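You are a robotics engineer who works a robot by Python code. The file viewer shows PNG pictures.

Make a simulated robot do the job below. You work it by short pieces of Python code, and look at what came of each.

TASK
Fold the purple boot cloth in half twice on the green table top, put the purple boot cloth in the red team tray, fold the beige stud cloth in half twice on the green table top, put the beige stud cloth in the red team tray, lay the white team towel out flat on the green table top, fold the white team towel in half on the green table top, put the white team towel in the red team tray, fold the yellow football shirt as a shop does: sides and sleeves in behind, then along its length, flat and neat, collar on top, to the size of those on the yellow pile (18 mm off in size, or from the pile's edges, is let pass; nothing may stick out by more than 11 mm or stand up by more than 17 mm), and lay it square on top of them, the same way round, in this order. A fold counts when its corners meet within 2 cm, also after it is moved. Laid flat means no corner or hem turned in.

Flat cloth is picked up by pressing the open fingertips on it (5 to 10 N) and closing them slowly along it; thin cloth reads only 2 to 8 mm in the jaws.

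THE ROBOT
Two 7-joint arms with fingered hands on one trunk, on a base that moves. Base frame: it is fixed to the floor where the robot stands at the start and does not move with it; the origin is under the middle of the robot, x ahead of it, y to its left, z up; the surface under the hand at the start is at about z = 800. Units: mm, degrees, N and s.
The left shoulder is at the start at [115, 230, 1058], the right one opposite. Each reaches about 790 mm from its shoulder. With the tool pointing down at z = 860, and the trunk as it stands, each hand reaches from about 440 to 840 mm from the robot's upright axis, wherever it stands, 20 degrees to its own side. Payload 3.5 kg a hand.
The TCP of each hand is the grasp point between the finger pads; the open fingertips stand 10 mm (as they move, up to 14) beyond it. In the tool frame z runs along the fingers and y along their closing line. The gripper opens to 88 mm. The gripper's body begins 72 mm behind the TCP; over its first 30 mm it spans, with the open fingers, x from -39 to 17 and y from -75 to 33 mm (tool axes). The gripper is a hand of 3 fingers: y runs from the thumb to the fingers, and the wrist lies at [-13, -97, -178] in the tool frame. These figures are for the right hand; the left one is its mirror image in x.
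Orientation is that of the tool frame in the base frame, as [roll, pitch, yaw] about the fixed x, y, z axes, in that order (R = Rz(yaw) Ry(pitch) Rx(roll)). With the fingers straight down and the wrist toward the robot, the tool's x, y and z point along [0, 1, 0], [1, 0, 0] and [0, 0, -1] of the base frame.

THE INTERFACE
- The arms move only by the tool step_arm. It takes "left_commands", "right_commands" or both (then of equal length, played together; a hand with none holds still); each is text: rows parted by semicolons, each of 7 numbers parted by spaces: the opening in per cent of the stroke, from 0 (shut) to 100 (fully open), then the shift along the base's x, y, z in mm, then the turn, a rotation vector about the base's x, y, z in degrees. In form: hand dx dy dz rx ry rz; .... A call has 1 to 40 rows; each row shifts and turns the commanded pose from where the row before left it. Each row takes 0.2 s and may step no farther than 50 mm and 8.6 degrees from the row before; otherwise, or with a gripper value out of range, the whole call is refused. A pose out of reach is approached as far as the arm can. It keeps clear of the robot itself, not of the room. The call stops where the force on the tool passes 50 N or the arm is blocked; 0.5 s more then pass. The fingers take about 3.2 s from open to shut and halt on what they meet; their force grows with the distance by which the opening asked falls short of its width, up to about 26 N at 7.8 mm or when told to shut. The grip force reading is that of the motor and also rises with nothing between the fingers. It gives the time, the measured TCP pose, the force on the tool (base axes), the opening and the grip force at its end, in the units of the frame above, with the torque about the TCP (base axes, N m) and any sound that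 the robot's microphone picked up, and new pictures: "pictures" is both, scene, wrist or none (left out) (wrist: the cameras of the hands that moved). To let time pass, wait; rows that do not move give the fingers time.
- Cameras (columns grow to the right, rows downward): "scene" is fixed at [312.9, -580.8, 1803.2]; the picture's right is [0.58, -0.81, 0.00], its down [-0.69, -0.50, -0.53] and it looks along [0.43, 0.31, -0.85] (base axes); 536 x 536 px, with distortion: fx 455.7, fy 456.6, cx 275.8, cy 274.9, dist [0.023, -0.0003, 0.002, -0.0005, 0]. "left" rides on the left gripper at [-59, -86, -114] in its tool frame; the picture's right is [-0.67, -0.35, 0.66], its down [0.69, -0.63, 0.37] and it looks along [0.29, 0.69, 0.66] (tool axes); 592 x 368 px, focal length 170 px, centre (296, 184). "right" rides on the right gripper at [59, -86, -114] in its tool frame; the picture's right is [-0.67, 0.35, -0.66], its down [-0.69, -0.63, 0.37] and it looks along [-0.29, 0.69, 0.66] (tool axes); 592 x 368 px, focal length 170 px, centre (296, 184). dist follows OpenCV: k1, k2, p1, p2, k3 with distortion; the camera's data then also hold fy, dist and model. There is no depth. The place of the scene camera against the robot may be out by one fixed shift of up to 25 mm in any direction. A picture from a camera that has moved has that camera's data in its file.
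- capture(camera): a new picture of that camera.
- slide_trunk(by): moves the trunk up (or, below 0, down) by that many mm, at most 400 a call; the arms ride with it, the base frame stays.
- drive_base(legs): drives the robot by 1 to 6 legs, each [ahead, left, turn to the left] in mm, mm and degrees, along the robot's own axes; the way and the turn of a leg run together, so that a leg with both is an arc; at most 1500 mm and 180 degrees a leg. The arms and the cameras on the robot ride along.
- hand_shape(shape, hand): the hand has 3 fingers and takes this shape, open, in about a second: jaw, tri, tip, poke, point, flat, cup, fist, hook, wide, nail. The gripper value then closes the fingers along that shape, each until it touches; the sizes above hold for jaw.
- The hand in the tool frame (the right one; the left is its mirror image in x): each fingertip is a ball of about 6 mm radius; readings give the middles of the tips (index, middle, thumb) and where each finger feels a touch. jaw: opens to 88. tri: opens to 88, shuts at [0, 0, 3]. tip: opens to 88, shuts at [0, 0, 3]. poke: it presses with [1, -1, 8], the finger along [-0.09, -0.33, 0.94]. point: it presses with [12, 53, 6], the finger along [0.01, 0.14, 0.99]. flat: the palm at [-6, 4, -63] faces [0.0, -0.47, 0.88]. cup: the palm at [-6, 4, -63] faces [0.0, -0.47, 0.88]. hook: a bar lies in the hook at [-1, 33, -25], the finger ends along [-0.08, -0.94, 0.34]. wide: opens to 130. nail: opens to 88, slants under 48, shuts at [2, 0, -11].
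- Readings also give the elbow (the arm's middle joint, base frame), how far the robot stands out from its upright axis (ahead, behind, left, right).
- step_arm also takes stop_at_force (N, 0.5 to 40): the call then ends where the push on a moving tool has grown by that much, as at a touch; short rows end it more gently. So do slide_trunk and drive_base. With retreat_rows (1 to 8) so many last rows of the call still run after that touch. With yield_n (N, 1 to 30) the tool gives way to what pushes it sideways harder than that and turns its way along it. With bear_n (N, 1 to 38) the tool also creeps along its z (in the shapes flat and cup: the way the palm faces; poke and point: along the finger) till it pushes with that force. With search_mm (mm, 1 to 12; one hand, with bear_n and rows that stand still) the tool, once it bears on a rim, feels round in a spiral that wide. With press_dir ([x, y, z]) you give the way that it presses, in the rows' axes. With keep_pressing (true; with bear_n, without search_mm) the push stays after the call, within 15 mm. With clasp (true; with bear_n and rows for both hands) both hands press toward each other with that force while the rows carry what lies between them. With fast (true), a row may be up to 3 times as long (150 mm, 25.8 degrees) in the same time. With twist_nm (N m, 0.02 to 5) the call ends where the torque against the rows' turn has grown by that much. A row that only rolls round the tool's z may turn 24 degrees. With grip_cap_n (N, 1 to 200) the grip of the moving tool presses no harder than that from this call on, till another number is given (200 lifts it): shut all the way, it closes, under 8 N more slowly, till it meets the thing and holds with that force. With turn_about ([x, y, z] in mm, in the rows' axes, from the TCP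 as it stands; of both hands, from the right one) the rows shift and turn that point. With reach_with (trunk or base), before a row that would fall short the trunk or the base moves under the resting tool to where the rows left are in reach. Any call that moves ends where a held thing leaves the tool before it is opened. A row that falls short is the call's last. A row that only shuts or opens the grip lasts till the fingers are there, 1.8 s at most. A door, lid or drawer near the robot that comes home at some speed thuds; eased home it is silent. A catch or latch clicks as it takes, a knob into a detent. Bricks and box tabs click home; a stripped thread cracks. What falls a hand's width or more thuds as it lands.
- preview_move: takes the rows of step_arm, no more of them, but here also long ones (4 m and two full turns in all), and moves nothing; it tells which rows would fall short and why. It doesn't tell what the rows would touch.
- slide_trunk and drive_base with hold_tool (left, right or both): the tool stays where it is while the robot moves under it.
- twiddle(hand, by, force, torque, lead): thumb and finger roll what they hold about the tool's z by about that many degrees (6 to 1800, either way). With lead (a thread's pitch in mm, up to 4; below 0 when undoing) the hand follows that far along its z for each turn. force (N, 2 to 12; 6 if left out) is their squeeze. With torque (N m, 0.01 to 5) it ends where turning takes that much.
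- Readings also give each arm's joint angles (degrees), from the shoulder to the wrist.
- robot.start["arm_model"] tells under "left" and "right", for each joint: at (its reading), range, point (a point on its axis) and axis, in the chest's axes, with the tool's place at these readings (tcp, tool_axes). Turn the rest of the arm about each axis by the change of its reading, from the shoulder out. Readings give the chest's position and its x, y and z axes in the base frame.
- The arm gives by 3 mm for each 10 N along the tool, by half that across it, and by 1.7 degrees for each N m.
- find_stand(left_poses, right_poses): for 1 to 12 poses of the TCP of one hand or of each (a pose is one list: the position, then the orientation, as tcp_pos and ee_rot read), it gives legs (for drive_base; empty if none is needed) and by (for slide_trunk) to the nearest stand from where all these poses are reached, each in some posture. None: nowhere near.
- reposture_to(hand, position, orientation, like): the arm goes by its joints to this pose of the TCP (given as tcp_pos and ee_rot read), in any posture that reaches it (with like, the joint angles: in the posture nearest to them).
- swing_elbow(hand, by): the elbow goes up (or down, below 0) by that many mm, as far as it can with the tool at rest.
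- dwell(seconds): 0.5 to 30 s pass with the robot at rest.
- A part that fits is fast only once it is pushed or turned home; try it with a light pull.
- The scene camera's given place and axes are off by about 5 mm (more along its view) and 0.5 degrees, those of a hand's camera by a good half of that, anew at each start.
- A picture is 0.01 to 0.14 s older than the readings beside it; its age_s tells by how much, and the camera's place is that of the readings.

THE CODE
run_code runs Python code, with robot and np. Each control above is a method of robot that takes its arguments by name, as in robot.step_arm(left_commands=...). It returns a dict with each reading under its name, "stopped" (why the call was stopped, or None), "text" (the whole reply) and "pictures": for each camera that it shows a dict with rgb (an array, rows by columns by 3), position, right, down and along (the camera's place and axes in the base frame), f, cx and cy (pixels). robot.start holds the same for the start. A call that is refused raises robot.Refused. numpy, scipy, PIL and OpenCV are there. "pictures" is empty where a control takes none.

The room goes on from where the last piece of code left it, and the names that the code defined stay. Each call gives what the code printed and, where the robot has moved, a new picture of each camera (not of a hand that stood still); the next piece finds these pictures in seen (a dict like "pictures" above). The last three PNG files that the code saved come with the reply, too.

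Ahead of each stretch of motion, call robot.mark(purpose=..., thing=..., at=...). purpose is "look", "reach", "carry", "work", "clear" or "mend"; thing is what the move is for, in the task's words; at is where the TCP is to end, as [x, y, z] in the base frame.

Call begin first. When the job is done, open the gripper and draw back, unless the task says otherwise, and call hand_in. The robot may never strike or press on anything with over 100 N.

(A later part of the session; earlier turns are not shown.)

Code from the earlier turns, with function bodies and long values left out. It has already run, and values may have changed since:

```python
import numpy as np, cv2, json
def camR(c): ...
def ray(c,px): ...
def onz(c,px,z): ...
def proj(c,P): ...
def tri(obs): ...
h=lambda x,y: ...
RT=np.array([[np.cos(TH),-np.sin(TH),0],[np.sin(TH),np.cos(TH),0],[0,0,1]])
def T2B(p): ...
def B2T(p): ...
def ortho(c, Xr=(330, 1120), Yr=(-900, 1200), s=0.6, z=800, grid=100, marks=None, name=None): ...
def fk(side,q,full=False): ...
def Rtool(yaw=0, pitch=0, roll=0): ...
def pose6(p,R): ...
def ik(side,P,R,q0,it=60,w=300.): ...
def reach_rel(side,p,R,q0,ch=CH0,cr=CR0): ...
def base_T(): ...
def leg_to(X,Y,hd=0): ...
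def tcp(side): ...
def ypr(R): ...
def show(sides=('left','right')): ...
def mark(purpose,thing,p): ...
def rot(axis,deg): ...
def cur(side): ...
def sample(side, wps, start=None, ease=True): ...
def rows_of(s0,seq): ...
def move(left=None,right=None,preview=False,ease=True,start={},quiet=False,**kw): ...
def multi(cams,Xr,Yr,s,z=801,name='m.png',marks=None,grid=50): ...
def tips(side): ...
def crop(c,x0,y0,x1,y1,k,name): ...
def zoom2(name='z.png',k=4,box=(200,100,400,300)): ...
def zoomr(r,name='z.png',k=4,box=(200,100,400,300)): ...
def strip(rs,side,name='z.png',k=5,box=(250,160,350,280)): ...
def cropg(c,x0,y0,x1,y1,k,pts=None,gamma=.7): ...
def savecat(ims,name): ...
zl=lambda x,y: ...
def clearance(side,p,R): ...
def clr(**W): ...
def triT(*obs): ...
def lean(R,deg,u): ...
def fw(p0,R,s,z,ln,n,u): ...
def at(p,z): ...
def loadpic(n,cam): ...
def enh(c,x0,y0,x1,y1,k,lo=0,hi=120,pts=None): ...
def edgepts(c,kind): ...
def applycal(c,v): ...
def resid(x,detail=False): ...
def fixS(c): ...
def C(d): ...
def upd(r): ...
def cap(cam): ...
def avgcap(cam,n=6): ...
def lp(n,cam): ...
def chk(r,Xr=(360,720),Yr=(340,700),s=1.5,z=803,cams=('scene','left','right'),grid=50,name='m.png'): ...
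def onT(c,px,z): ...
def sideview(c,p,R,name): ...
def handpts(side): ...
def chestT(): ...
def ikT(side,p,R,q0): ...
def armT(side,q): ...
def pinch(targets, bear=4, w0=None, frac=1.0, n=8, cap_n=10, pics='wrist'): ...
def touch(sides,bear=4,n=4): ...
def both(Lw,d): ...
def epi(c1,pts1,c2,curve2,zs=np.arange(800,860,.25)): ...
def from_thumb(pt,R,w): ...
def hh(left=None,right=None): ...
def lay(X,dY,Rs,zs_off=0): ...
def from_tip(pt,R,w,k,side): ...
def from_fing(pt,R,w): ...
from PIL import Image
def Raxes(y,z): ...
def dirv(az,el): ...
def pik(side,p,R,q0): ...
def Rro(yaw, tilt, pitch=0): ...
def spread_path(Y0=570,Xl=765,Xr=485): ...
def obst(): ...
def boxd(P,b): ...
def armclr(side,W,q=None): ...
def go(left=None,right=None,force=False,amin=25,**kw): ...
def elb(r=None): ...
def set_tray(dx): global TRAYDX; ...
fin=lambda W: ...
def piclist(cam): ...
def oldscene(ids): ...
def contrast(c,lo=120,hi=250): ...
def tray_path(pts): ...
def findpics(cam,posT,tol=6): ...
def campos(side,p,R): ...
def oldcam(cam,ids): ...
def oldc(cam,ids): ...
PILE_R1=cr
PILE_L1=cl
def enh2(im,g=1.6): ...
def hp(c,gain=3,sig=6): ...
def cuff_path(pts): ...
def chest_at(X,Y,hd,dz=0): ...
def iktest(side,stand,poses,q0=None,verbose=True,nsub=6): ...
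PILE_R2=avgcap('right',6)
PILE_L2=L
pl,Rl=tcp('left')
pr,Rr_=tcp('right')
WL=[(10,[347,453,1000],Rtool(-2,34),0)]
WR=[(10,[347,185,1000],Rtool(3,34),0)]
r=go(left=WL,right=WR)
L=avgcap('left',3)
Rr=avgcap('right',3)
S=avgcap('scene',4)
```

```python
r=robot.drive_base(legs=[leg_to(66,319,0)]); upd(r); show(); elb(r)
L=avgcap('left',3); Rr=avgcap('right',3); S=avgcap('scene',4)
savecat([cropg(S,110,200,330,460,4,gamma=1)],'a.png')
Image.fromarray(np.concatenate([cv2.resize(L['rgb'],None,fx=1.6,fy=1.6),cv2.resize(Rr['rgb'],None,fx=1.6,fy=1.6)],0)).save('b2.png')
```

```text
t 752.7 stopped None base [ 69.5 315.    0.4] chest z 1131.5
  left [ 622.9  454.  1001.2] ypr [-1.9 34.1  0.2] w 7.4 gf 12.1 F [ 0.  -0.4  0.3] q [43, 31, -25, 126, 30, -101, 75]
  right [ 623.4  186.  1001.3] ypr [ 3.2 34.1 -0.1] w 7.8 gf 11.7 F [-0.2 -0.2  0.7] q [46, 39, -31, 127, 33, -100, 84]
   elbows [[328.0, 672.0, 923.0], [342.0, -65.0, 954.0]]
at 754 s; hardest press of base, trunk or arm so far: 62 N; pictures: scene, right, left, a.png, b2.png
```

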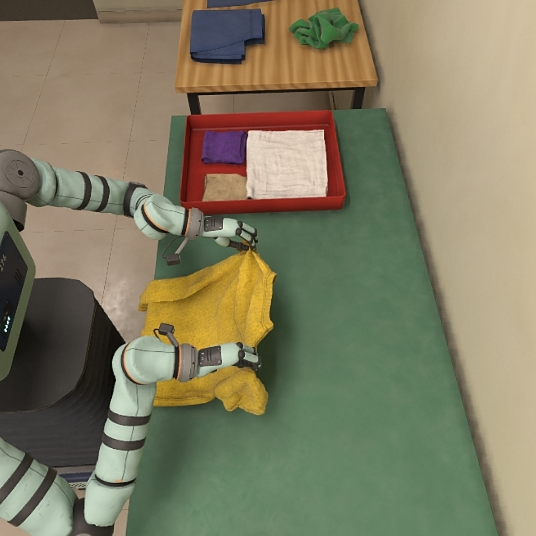

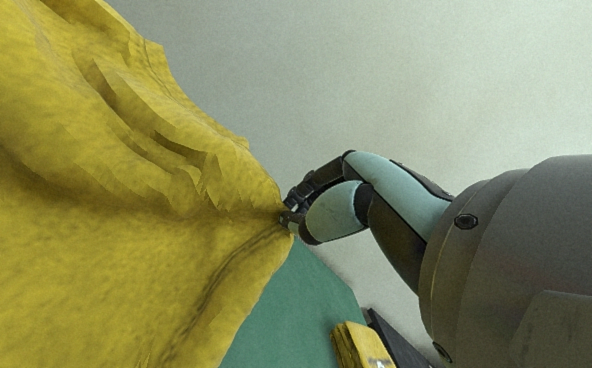

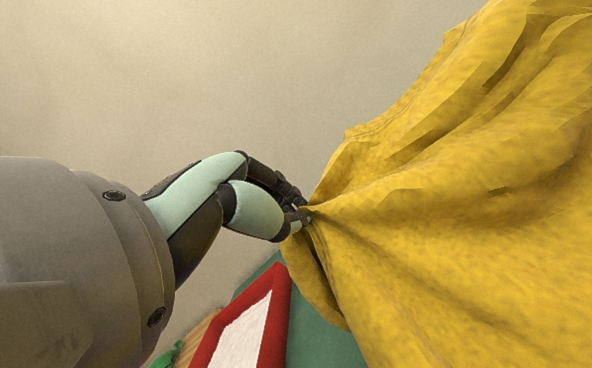

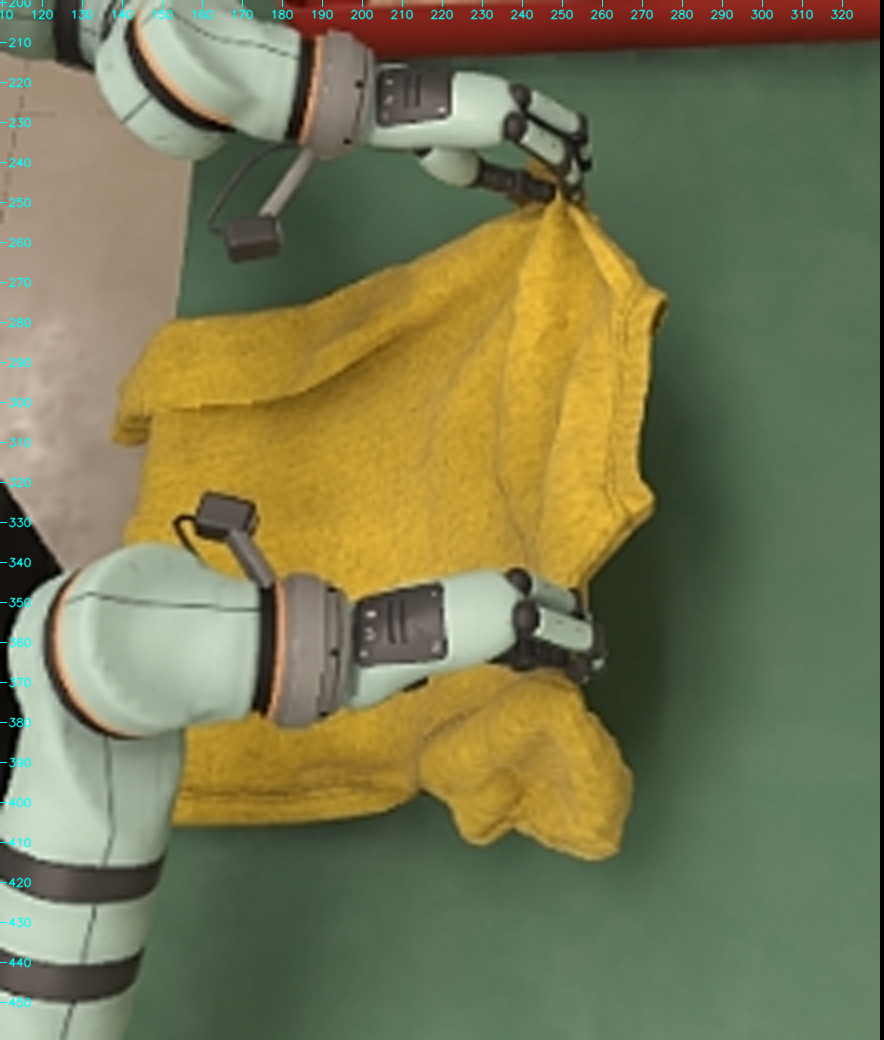

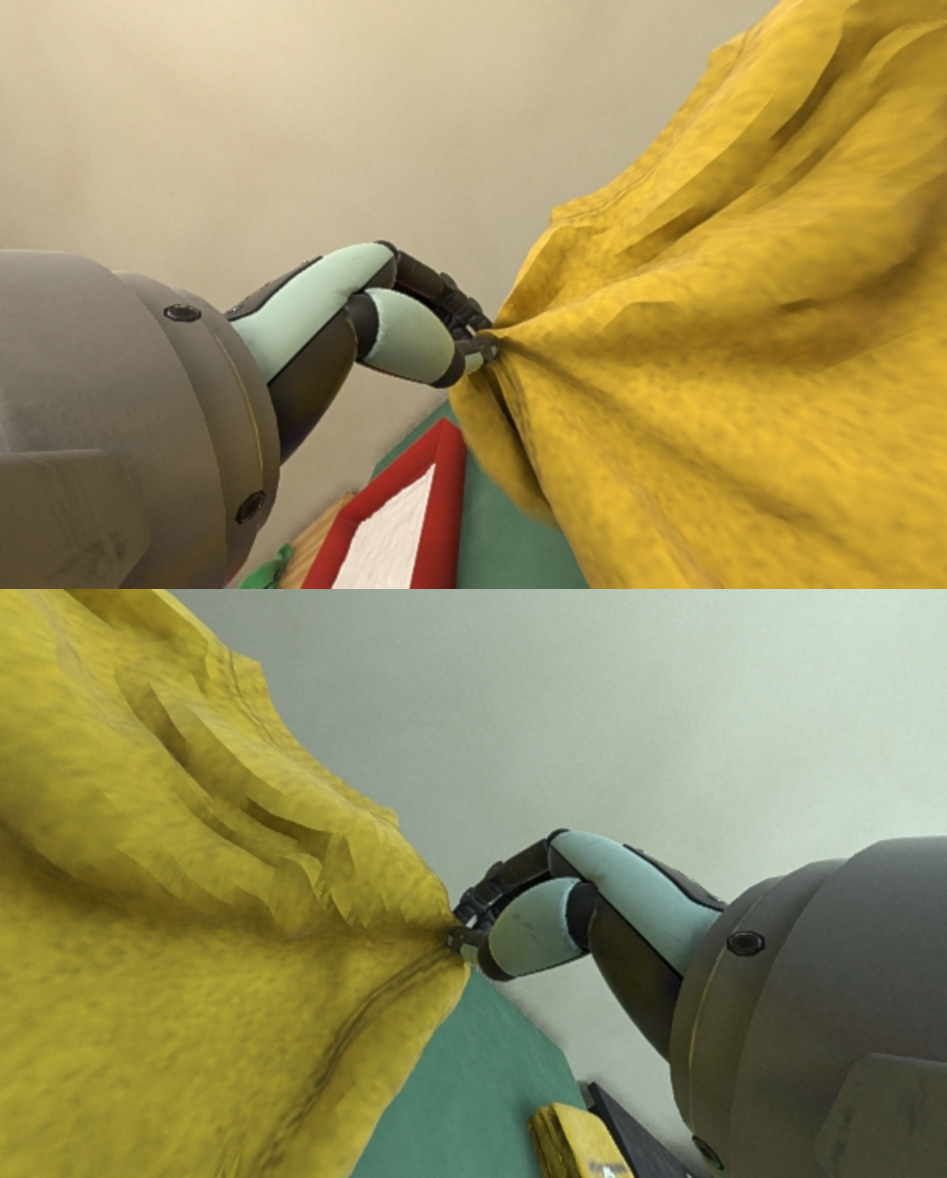

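```python
print(onT(L,(345,328),880),onT(L,(345,328),900),onT(L,(310,300),920))
WL=[(4,[648,500,962],Rtool(0,28),0),(6,[703,452,866],Rtool(0,16),0)]
WR=[(4,[628,236,1000],Rtool(3,30),0),(6,[668,193,925],Rtool(3,20),0)]
hh(WL,WR)
r=go(left=WL,right=WR)
L=avgcap('left',3); Rr=avgcap('right',3); S=avgcap('scene',4)
savecat([cropg(S,110,200,350,460,4,gamma=1)],'a.png')
Image.fromarray(np.concatenate([cv2.resize(L['rgb'],None,fx=1.6,fy=1.6),cv2.resize(Rr['rgb'],None,fx=1.6,fy=1.6)],0)).save('b2.png')
```

```text
[[616.6 513.9 880. ]] [[601.2 499.9 900. ]] [[629.8 523.8 920. ]]
hand-hand (109.3, 2)
left forearm clr (80, 'tray', 7) elbow [351. 645. 933.] ikerr 0.9
right forearm clr (103, 'table', 2) elbow [356. -43. 958.] ikerr 1.0
left clearance (83.7, 'table4')
right clearance (139.8, 'table4')
left 10 rows, max step [27.3  2. ]
right 10 rows, max step [22.8  1.7]
t 756.8 stopped None base [ 69.5 315.    0.4] chest z 1131.3
  left [705.6 451.4 863.9] ypr [-0.2 16.1 -0.1] w 7.4 gf 11.9 F [ 0.7  0.2 -1.2] q [48, 27, -30, 93, 32, -84, 68]
  right [670.5 192.5 922.5] ypr [ 2.9 19.8 -0.1] w 7.8 gf 11.7 F [-0.  -1.   1.2] q [50, 35, -33, 108, 40, -94, 78]
  >> ["left joints allow a turn about the tool's z of: [130.0, -110.0]", "right joints allow a turn about the tool's z of: [90.0, -290.0]", 'hardest press of base, trunk or arm so far: 62 N', 'stops so far: 1']
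   elbows [[350.0, 644.0, 931.0], [356.0, -42.0, 954.0]]
at 757 s; hardest press of base, trunk or arm so far: 62 N; pictures: scene, right, left, a.png, b2.png
```

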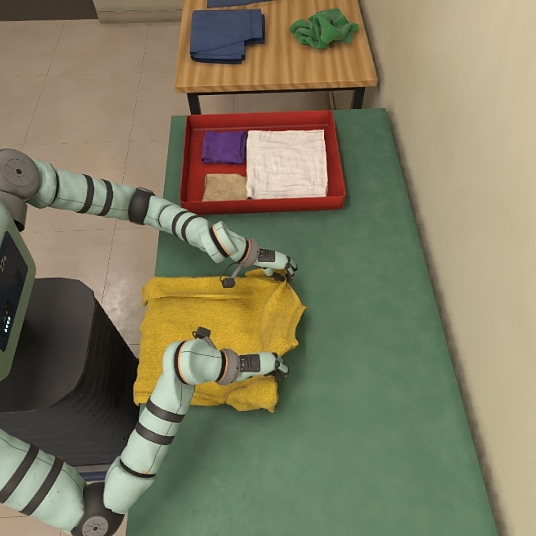

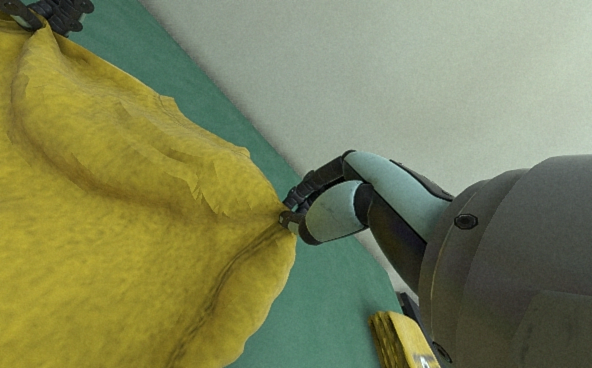

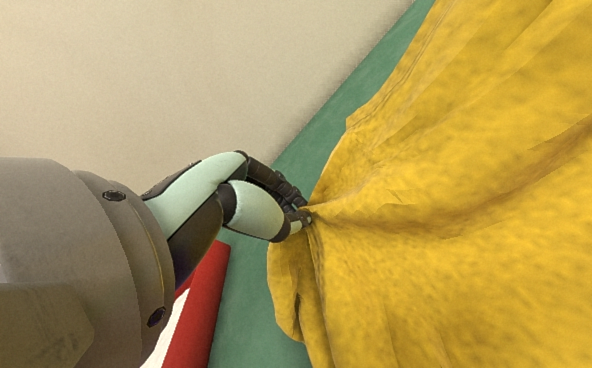

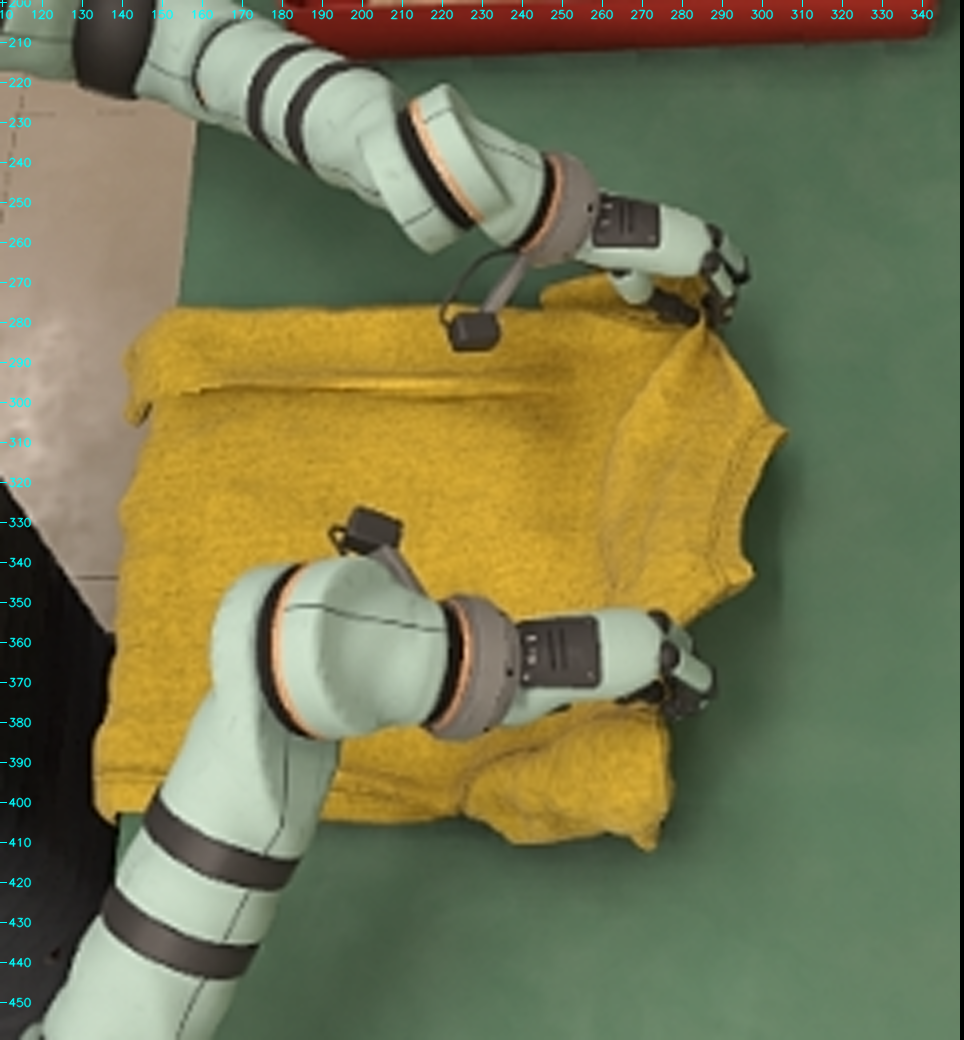

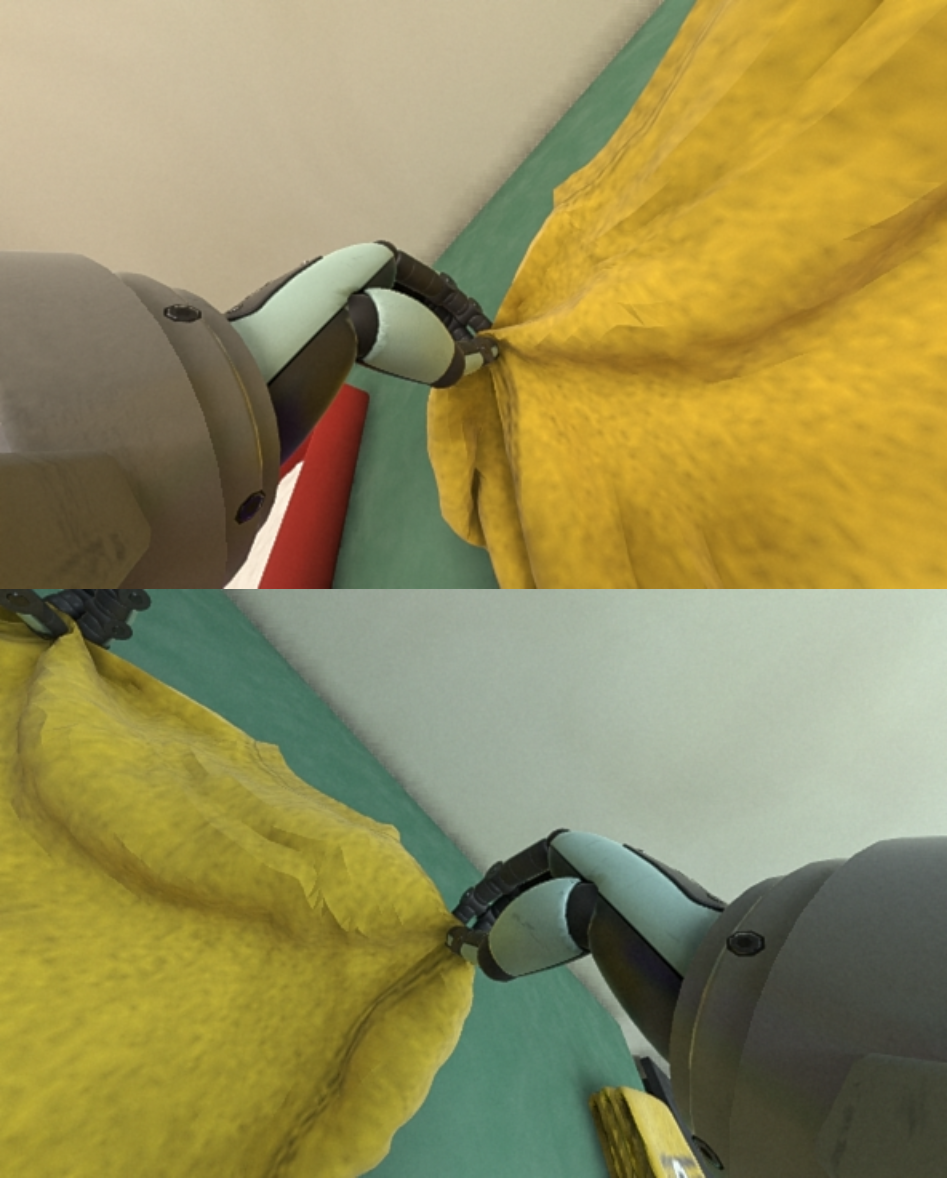

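```python
WL=[(4,[728,452,838],Rtool(4,8),0),(4,[744,453,819],Rtool(8,2),0)]
WR=[(4,[716,186,868],Rtool(0,10),0),(4,[744,186,819],Rtool(-4,2),0)]
hh(WL,WR)
r=go(left=WL,right=WR)
L=avgcap('left',3); Rr=avgcap('right',3); S=avgcap('scene',6)
multi([S],(300,860),(40,620),1.7,z=806,name='a.png')
Image.fromarray(np.concatenate([cv2.resize(L['rgb'],None,fx=1.6,fy=1.6),cv2.resize(Rr['rgb'],None,fx=1.6,fy=1.6)],0)).save('b2.png')
```

```text
hand-hand (83.0, 7)
left forearm clr (81, 'tray', 0) elbow [392. 592. 962.] ikerr 0.7
right forearm clr (107, 'table', 0) elbow [399.  25. 977.] ikerr 0.9
left clearance (34.2, 'table5')
right clearance (34.2, 'table5')
left 8 rows, max step [11.3  2.3]
right 8 rows, max step [23.5  2.6]
t 759.5 stopped None base [ 69.5 315.    0.4] chest z 1131.8
  left [744.7 452.7 819.5] ypr [8.3 1.8 0.1] w 7.4 gf 12.4 F [0.2 1.1 1.3] q [59, 19, -28, 66, 38, -86, 68]
  right [743.9 187.1 819.5] ypr [-3.9  2.1  0.3] w 7.8 gf 12.1 F [ 0.1 -0.6  2.7] q [60, 25, -37, 68, 45, -82, 68]
  >> ["left joints allow a turn about the tool's z of: [80.0, -50.0]", "right joints allow a turn about the tool's z of: [60.0, -70.0]", 'hardest press of base, trunk or arm so far: 62 N', 'stops so far: 1']
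   elbows [[390.0, 591.0, 962.0], [397.0, 22.0, 976.0]]
at 760 s; hardest press of base, trunk or arm so far: 62 N; pictures: scene, right, left, a.png, b2.png
```

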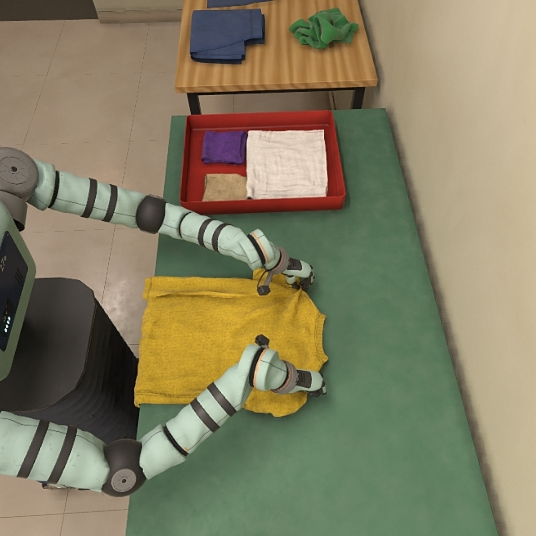

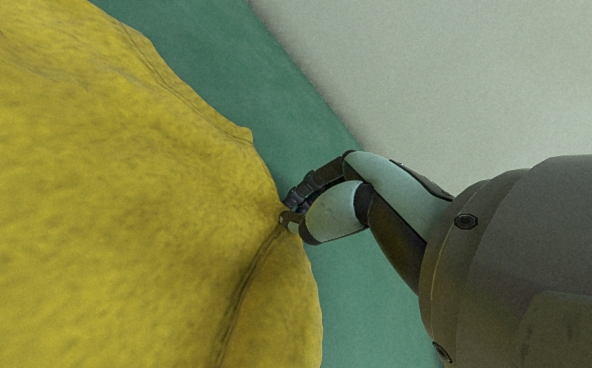

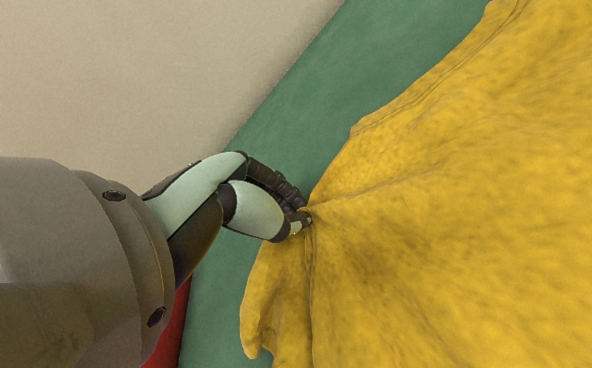

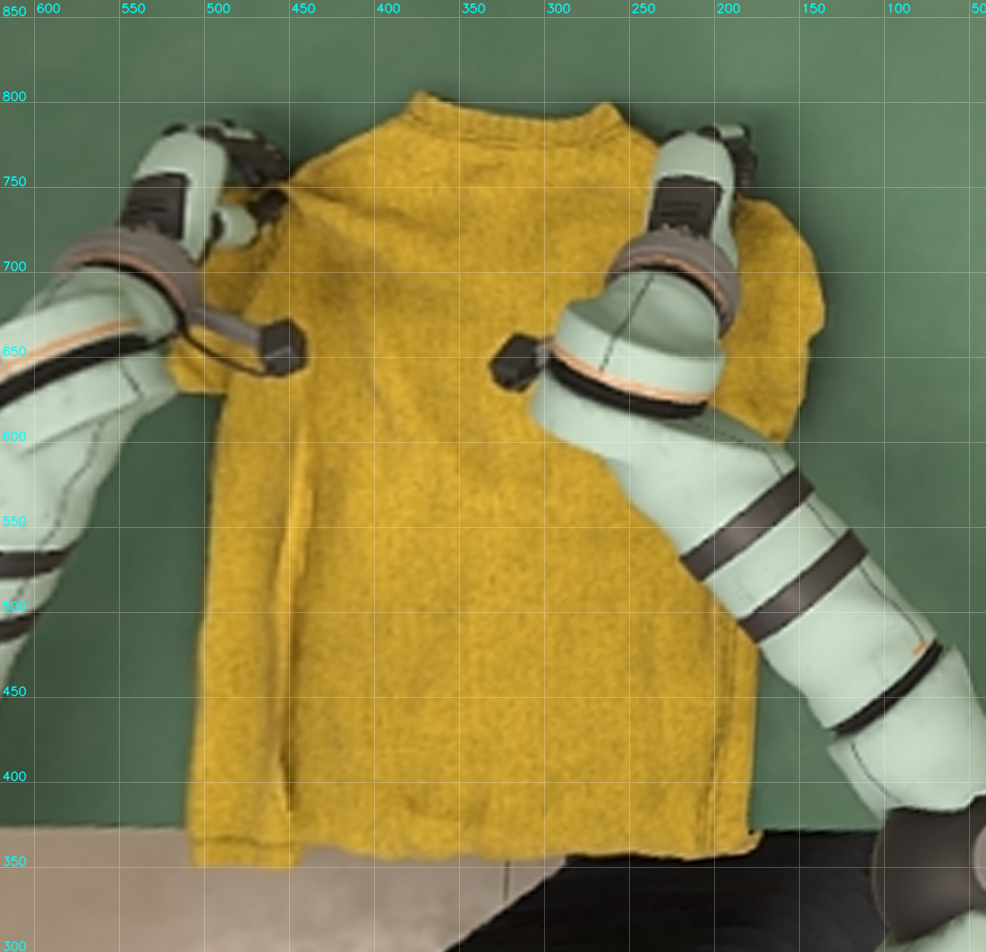

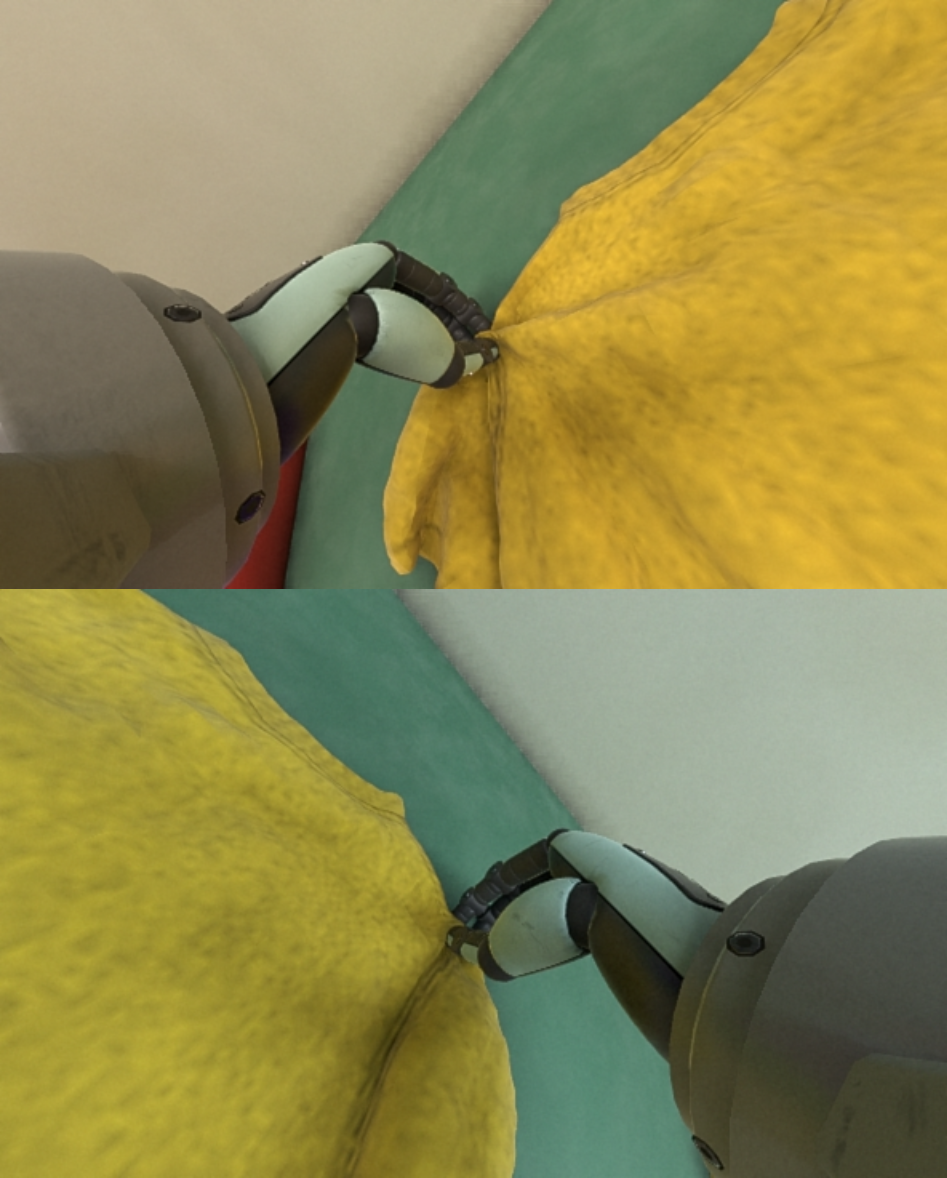

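```python
WL=[(3,[757,456,817],Rtool(8,0),0)]
WR=[(3,[757,190,817],Rtool(-4,0),0)]
r=go(left=WL,right=WR)
mark('clear','yellow football shirt',(720,110,900))
WL=[(5,[763,457,820],None,(0,30)),(3,[762,462,850],Rtool(0,4),36),(7,[715,535,900],Rtool(-45,10),42)]
WR=[(5,[763,189,820],None,(0,30)),(3,[762,184,850],Rtool(2,4),36),(7,[700,90,900],Rtool(42,10),42)]
r=go(left=WL,right=WR)
L=avgcap('left',6); Rr=avgcap('right',6); S=avgcap('scene',8)
multi([S],(300,860),(40,620),1.7,z=806,name='a.png')
Image.fromarray(np.concatenate([cv2.resize(L['rgb'],None,fx=1.8,fy=1.8),cv2.resize(Rr['rgb'],None,fx=1.8,fy=1.8)],0)).save('b2.png')
```

```text
left forearm clr (117, 'table', 0) elbow [402. 582. 976.] ikerr 0.5
right forearm clr (130, 'table', 0) elbow [410.  42. 989.] ikerr 0.6
left clearance (31.0, 'table5')
right clearance (31.0, 'table5')
left 3 rows, max step [6.2 0.6]
right 3 rows, max step [6.6 0.7]
t 761.6 stopped None base [ 69.5 315.    0.4] chest z 1131.8
  left [757.2 456.5 816.9] ypr [ 7.9 -0.1  0.1] w 7.4 gf 11.7 F [-0.4 -0.7  1.8] q [62, 18, -28, 59, 40, -83, 64]
  right [756.9 189.9 817.2] ypr [-3.8  0.1 -0.2] w 7.8 gf 12.1 F [0.1 0.4 2.8] q [64, 23, -37, 60, 46, -80, 65]
  >> ["left joints allow a turn about the tool's z of: [60.0, -40.0]", "right joints allow a turn about the tool's z of: [50.0, -60.0]", 'hardest press of base, trunk or arm so far: 62 N', 'stops so far: 1']
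   elbows [[399.0, 583.0, 975.0], [408.0, 39.0, 988.0]]
left forearm clr (92, 'tray', 11) elbow [365. 704. 988.] ikerr 0.5
right forearm clr (140, 'table', 0) elbow [ 350. -102. 1005.] ikerr 0.4
left clearance (31.0, 'table5')
right clearance (31.4, 'table5')
left 15 rows, max step [19.8  6.5]
right 15 rows, max step [24.9  5.8]
t 765.5 stopped None base [ 69.5 315.    0.4] chest z 1131.4
  left [714.6 535.  900.1] ypr [-44.9  10.1  -0.1] w 41.0 gf 0.1 F [-1.1 -0.9  0.7] q [53, 41, -19, 76, 92, -77, -4]
  right [700.6  89.6 900.1] ypr [41.9 10.1  0.3] w 40.2 gf 0.0 F [0.  1.  0.6] q [52, 50, -26, 82, 93, -69, 1]
  >> ["left joints allow a turn about the tool's z of: [50.0, -160.0]", "right joints allow a turn about the tool's z of: [160.0, -70.0]", 'hardest press of base, trunk or arm so far: 62 N', 'stops so far: 1']
   elbows [[361.0, 708.0, 990.0], [348.0, -106.0, 1006.0]]
at 766 s; hardest press of base, trunk or arm so far: 62 N; pictures: scene, right, left, a.png, b2.png
```

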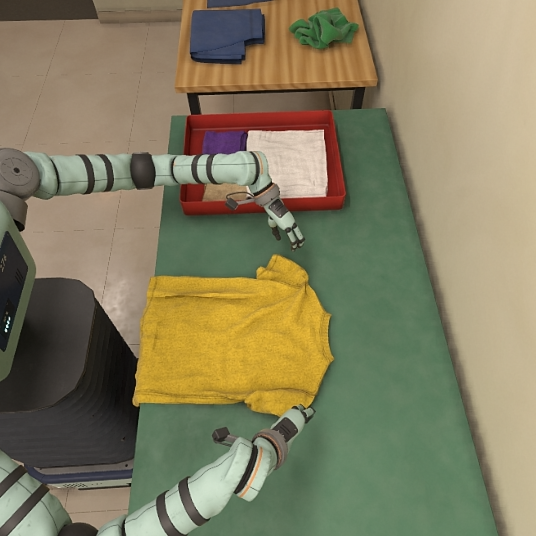

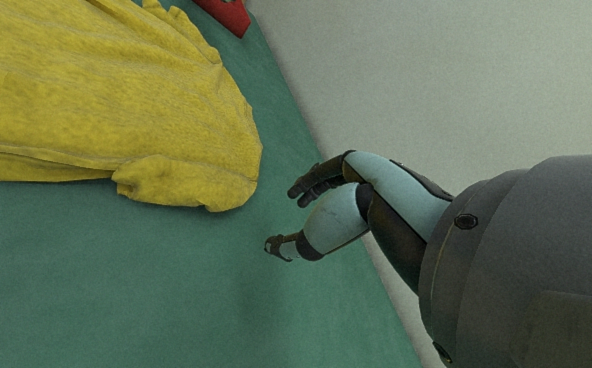

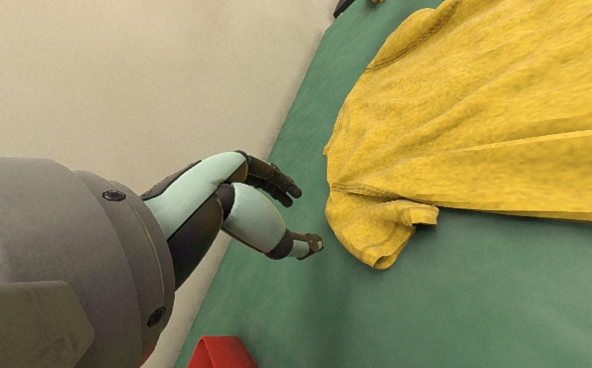

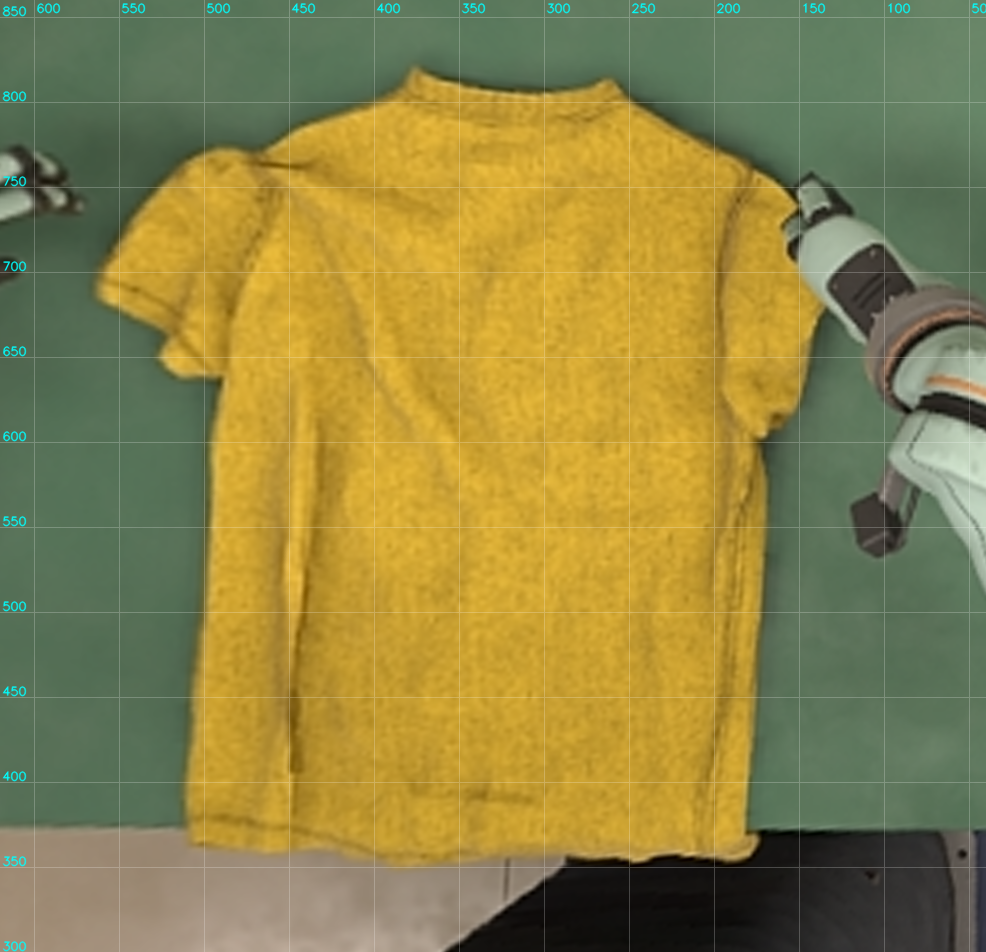

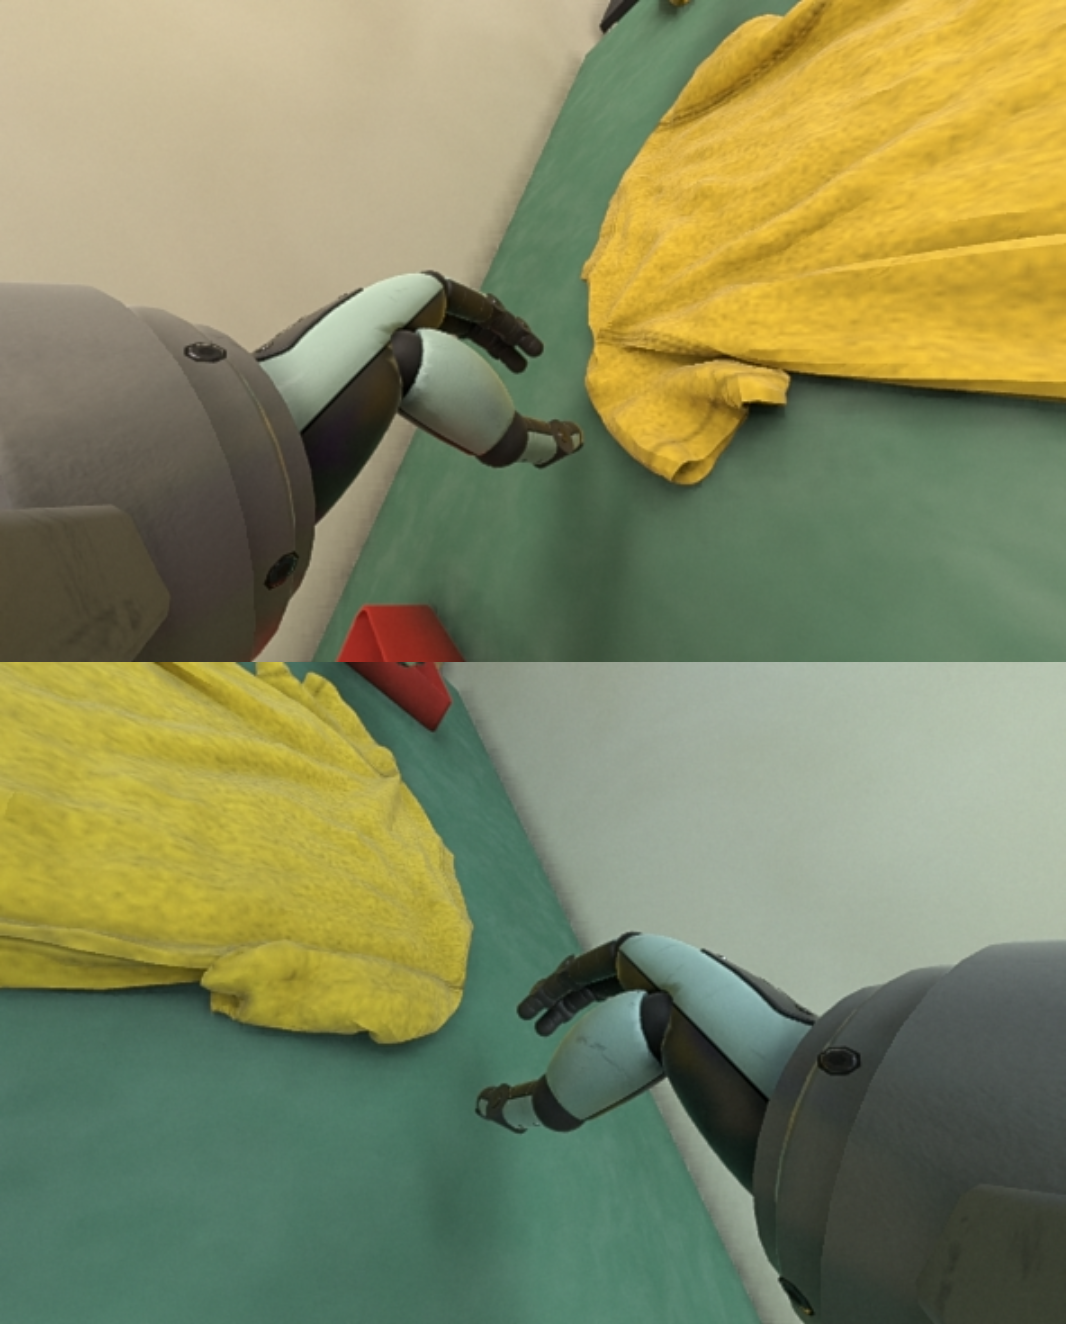

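```python
S0,L0,R0_=S,L,Rr
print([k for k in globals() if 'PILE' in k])
for k in ['PILE_R1','PILE_L1','PILE_R2','PILE_L2']:
    c=globals()[k]; print(k,B2T(c['position']).round(),(RT.T@np.array(c['along'])).round(2))
Image.fromarray(np.concatenate([cv2.resize(PILE_R1['rgb'],None,fx=2,fy=2,interpolation=cv2.INTER_CUBIC),cv2.resize(PILE_L1['rgb'],None,fx=2,fy=2,interpolation=cv2.INTER_CUBIC)],0)).save('a.png')
multi([PILE_R1,PILE_L1],(540,900),(-470,-120),2.4,z=853,name='b2.png')
```

```text
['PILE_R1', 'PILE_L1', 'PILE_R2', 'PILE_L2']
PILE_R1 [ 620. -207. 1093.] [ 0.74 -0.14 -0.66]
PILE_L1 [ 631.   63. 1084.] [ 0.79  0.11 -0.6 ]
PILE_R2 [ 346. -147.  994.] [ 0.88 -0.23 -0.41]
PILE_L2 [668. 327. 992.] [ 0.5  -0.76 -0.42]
at 766 s; hardest press of base, trunk or arm so far: 62 N; pictures: a.png, b2.png
```

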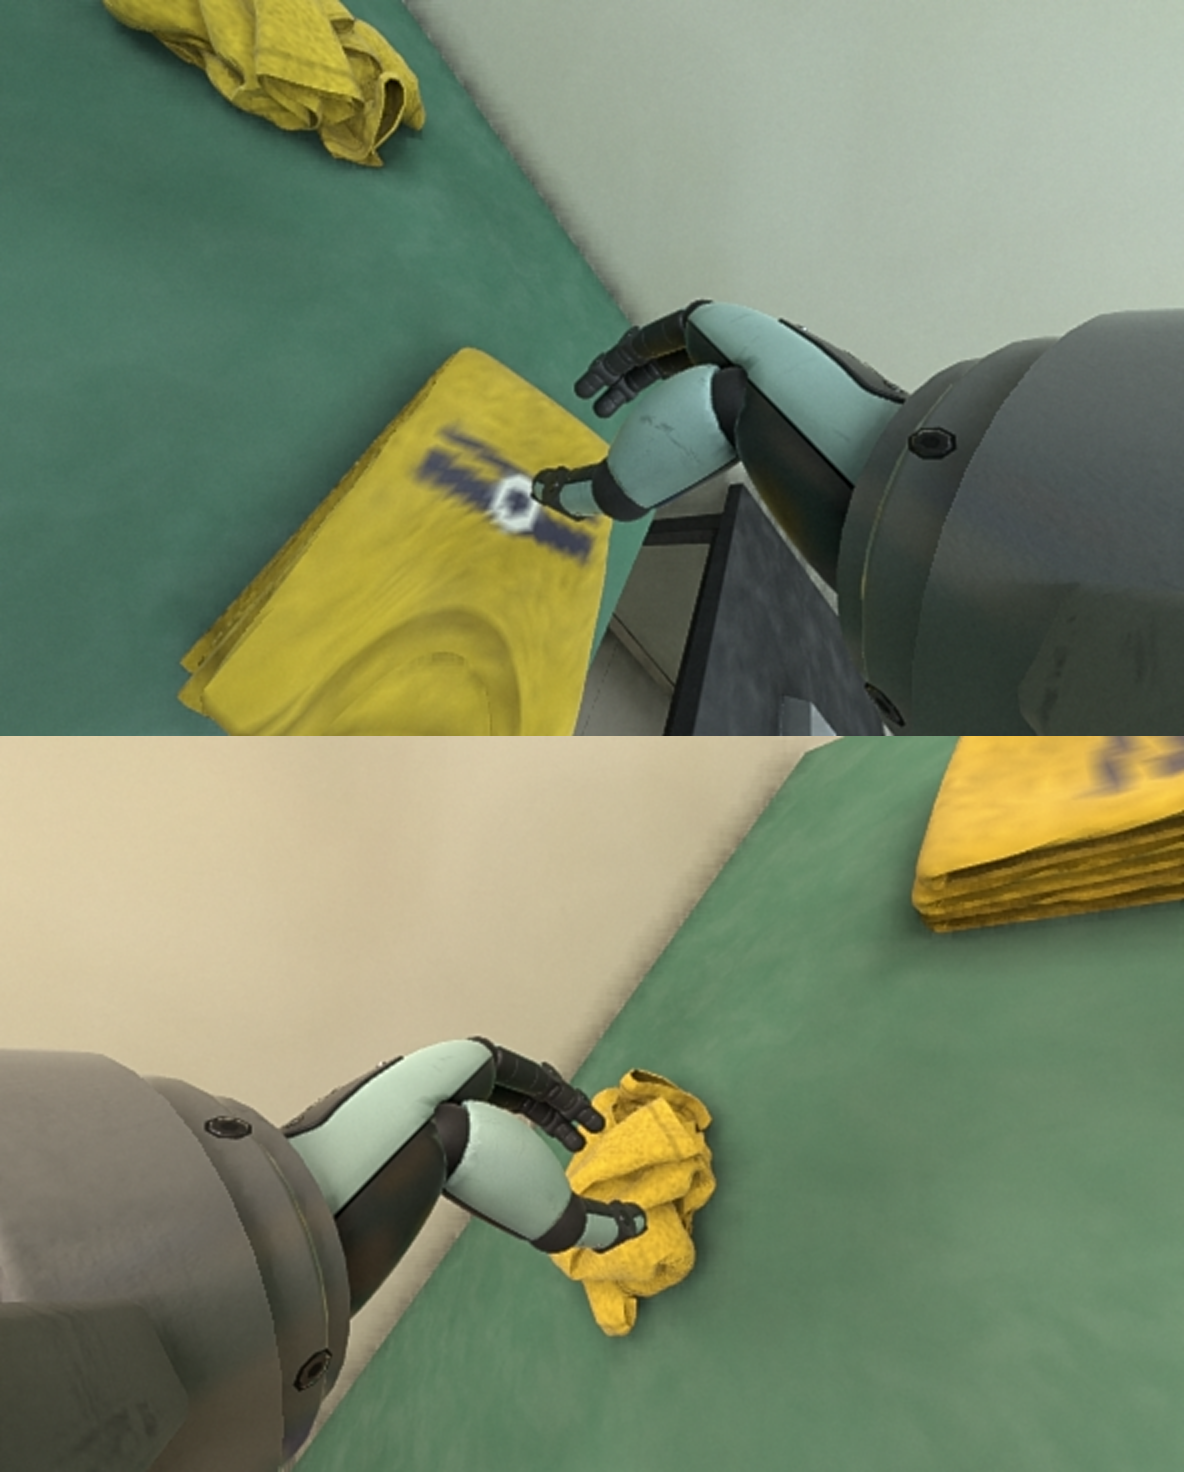

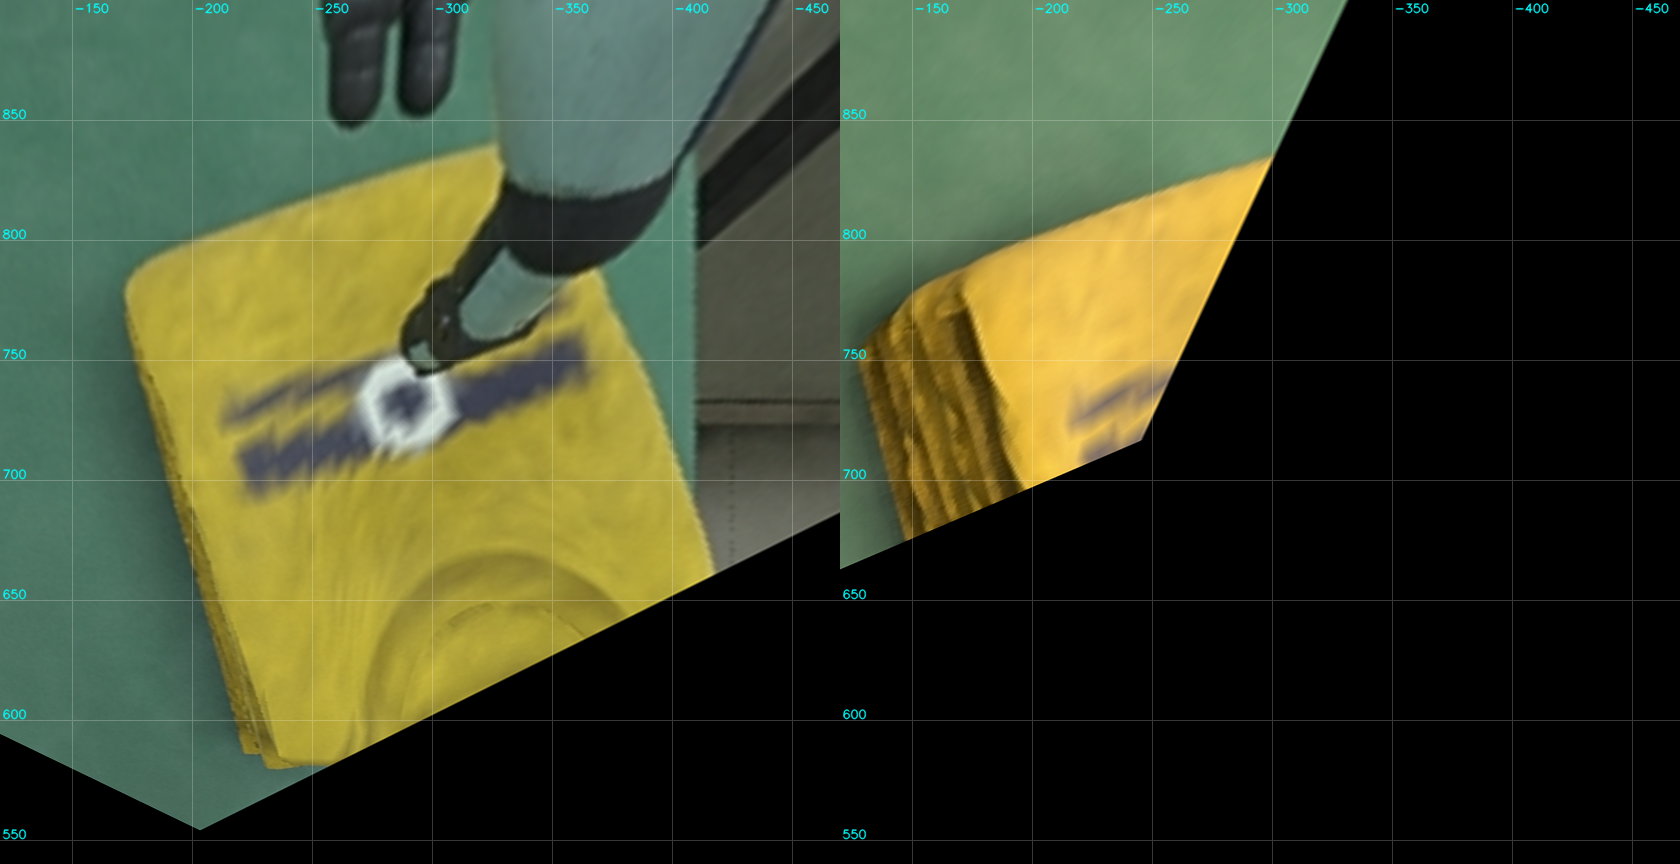

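```python
cands=[]
for cam in ('left','right'):
    lastp=None
    for i in piclist(cam):
        j=json.load(open('pics/%03d_%s.json'%(i,cam)))
        pos=B2T(np.array(j['position']))
        if lastp is not None and np.linalg.norm(pos-lastp)<3:
            if cands and cands[-1][0]==cam and np.linalg.norm(cands[-1][2]-pos)<3: cands[-1][1].append(i)
            continue
        lastp=pos
        d=T2B(np.array([600,-330,850.]))-np.array(j['position'])
        zc=d@np.array(j['along'])
        if zc<50: continue
        u=296+170*(d@np.array(j['right']))/zc; v=184+170*(d@np.array(j['down']))/zc
        hand=(u<330 and v>150) if cam=='left' else (u>262 and v>150)
        if 0<u<592 and 0<v<368 and np.linalg.norm(d)<800: cands.append([cam,[i],pos,round(np.linalg.norm(d)),round(u),round(v),hand])
for c in cands: print(c[0],c[1][0],len(c[1]),c[2].round(),c[3:])
```

```text
left 88 2 [350. 405. 977.] [787, 182, 137, np.False_]
left 347 3 [275. 336. 947.] [748, 265, 28, np.False_]
left 353 3 [311. 392. 958.] [786, 222, 94, np.False_]
left 359 4 [336. 366. 952.] [752, 217, 109, np.False_]
left 370 2 [337. 351. 923.] [733, 205, 103, np.False_]
left 373 8 [ 354.  211. 1024.] [619, 211, 119, np.False_]
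left 394 8 [367. 110. 956.] [509, 155, 102, np.False_]
left 415 2 [351. 101. 958.] [509, 225, 152, np.True_]
left 419 9 [370. 298. 894.] [670, 297, 141, np.False_]
left 442 8 [404. 256. 889.] [619, 266, 176, np.True_]
left 464 8 [411. 235. 951.] [604, 237, 171, np.True_]
left 488 8 [403. 190. 968.] [568, 198, 178, np.True_]
left 531 30 [367.  99. 971.] [503, 196, 208, np.True_]
left 620 8 [280.  77. 957.] [528, 285, 92, np.False_]
left 645 22 [347. 269. 980.] [663, 242, 137, np.False_]
left 709 8 [415.  92. 927.] [467, 203, 137, np.False_]
left 735 7 [467.  97. 972.] [464, 237, 119, np.False_]
left 755 2 [456. 216. 912.] [568, 234, 130, np.False_]
left 757 2 [457. 204. 910.] [556, 234, 131, np.False_]
left 760 2 [ 466.  150. 1121.] [567, 264, 151, np.True_]
left 2249 6 [669. 327. 994.] [676, 358, 59, np.False_]
right 5 4 [ 250.  179. 1242.] [732, 351, 256, np.True_]
right 322 3 [432.  90. 994.] [475, 407, 337, np.True_]
right 328 2 [300.  69. 873.] [499, 426, 300, np.True_]
right 332 2 [314.  68. 868.] [491, 430, 308, np.True_]
right 2243 8 [ 343. -146.  994.] [348, 327, 234, np.True_]
right 2506 4 [ 211.  236. 1046.] [714, 365, 316, np.True_]
at 766 s; hardest press of base, trunk or arm so far: 62 N; pictures: none, as the robot has not moved
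```

```python
views={}
for c in cands:
    if c[0]=='left' and c[1][0] in (394,620,709,735,373): views[c[1][0]]=oldc('left',c[1])
views['L2']=PILE_L2; views['R2']=PILE_R2
tiles=[]
for k,c in views.items():
    u,v=proj(c,T2B(np.array([[690,-300,835.]])))[0]
    x0=int(np.clip(u-50,0,592-100)); y0=int(np.clip(v-50,0,368-100))
    im=cropg(c,x0,y0,x0+100,y0+100,6,gamma=.8); cv2.putText(im,str(k),(500,590),0,.8,(255,255,255),2); tiles.append(im)
while len(tiles)<9: tiles.append(np.zeros_like(tiles[0]))
Image.fromarray(np.concatenate([np.concatenate(tiles[k*3:k*3+3],1) for k in range(3)],0)).save('a.png')
```

```text
at 766 s; hardest press of base, trunk or arm so far: 62 N; pictures: a.png
```

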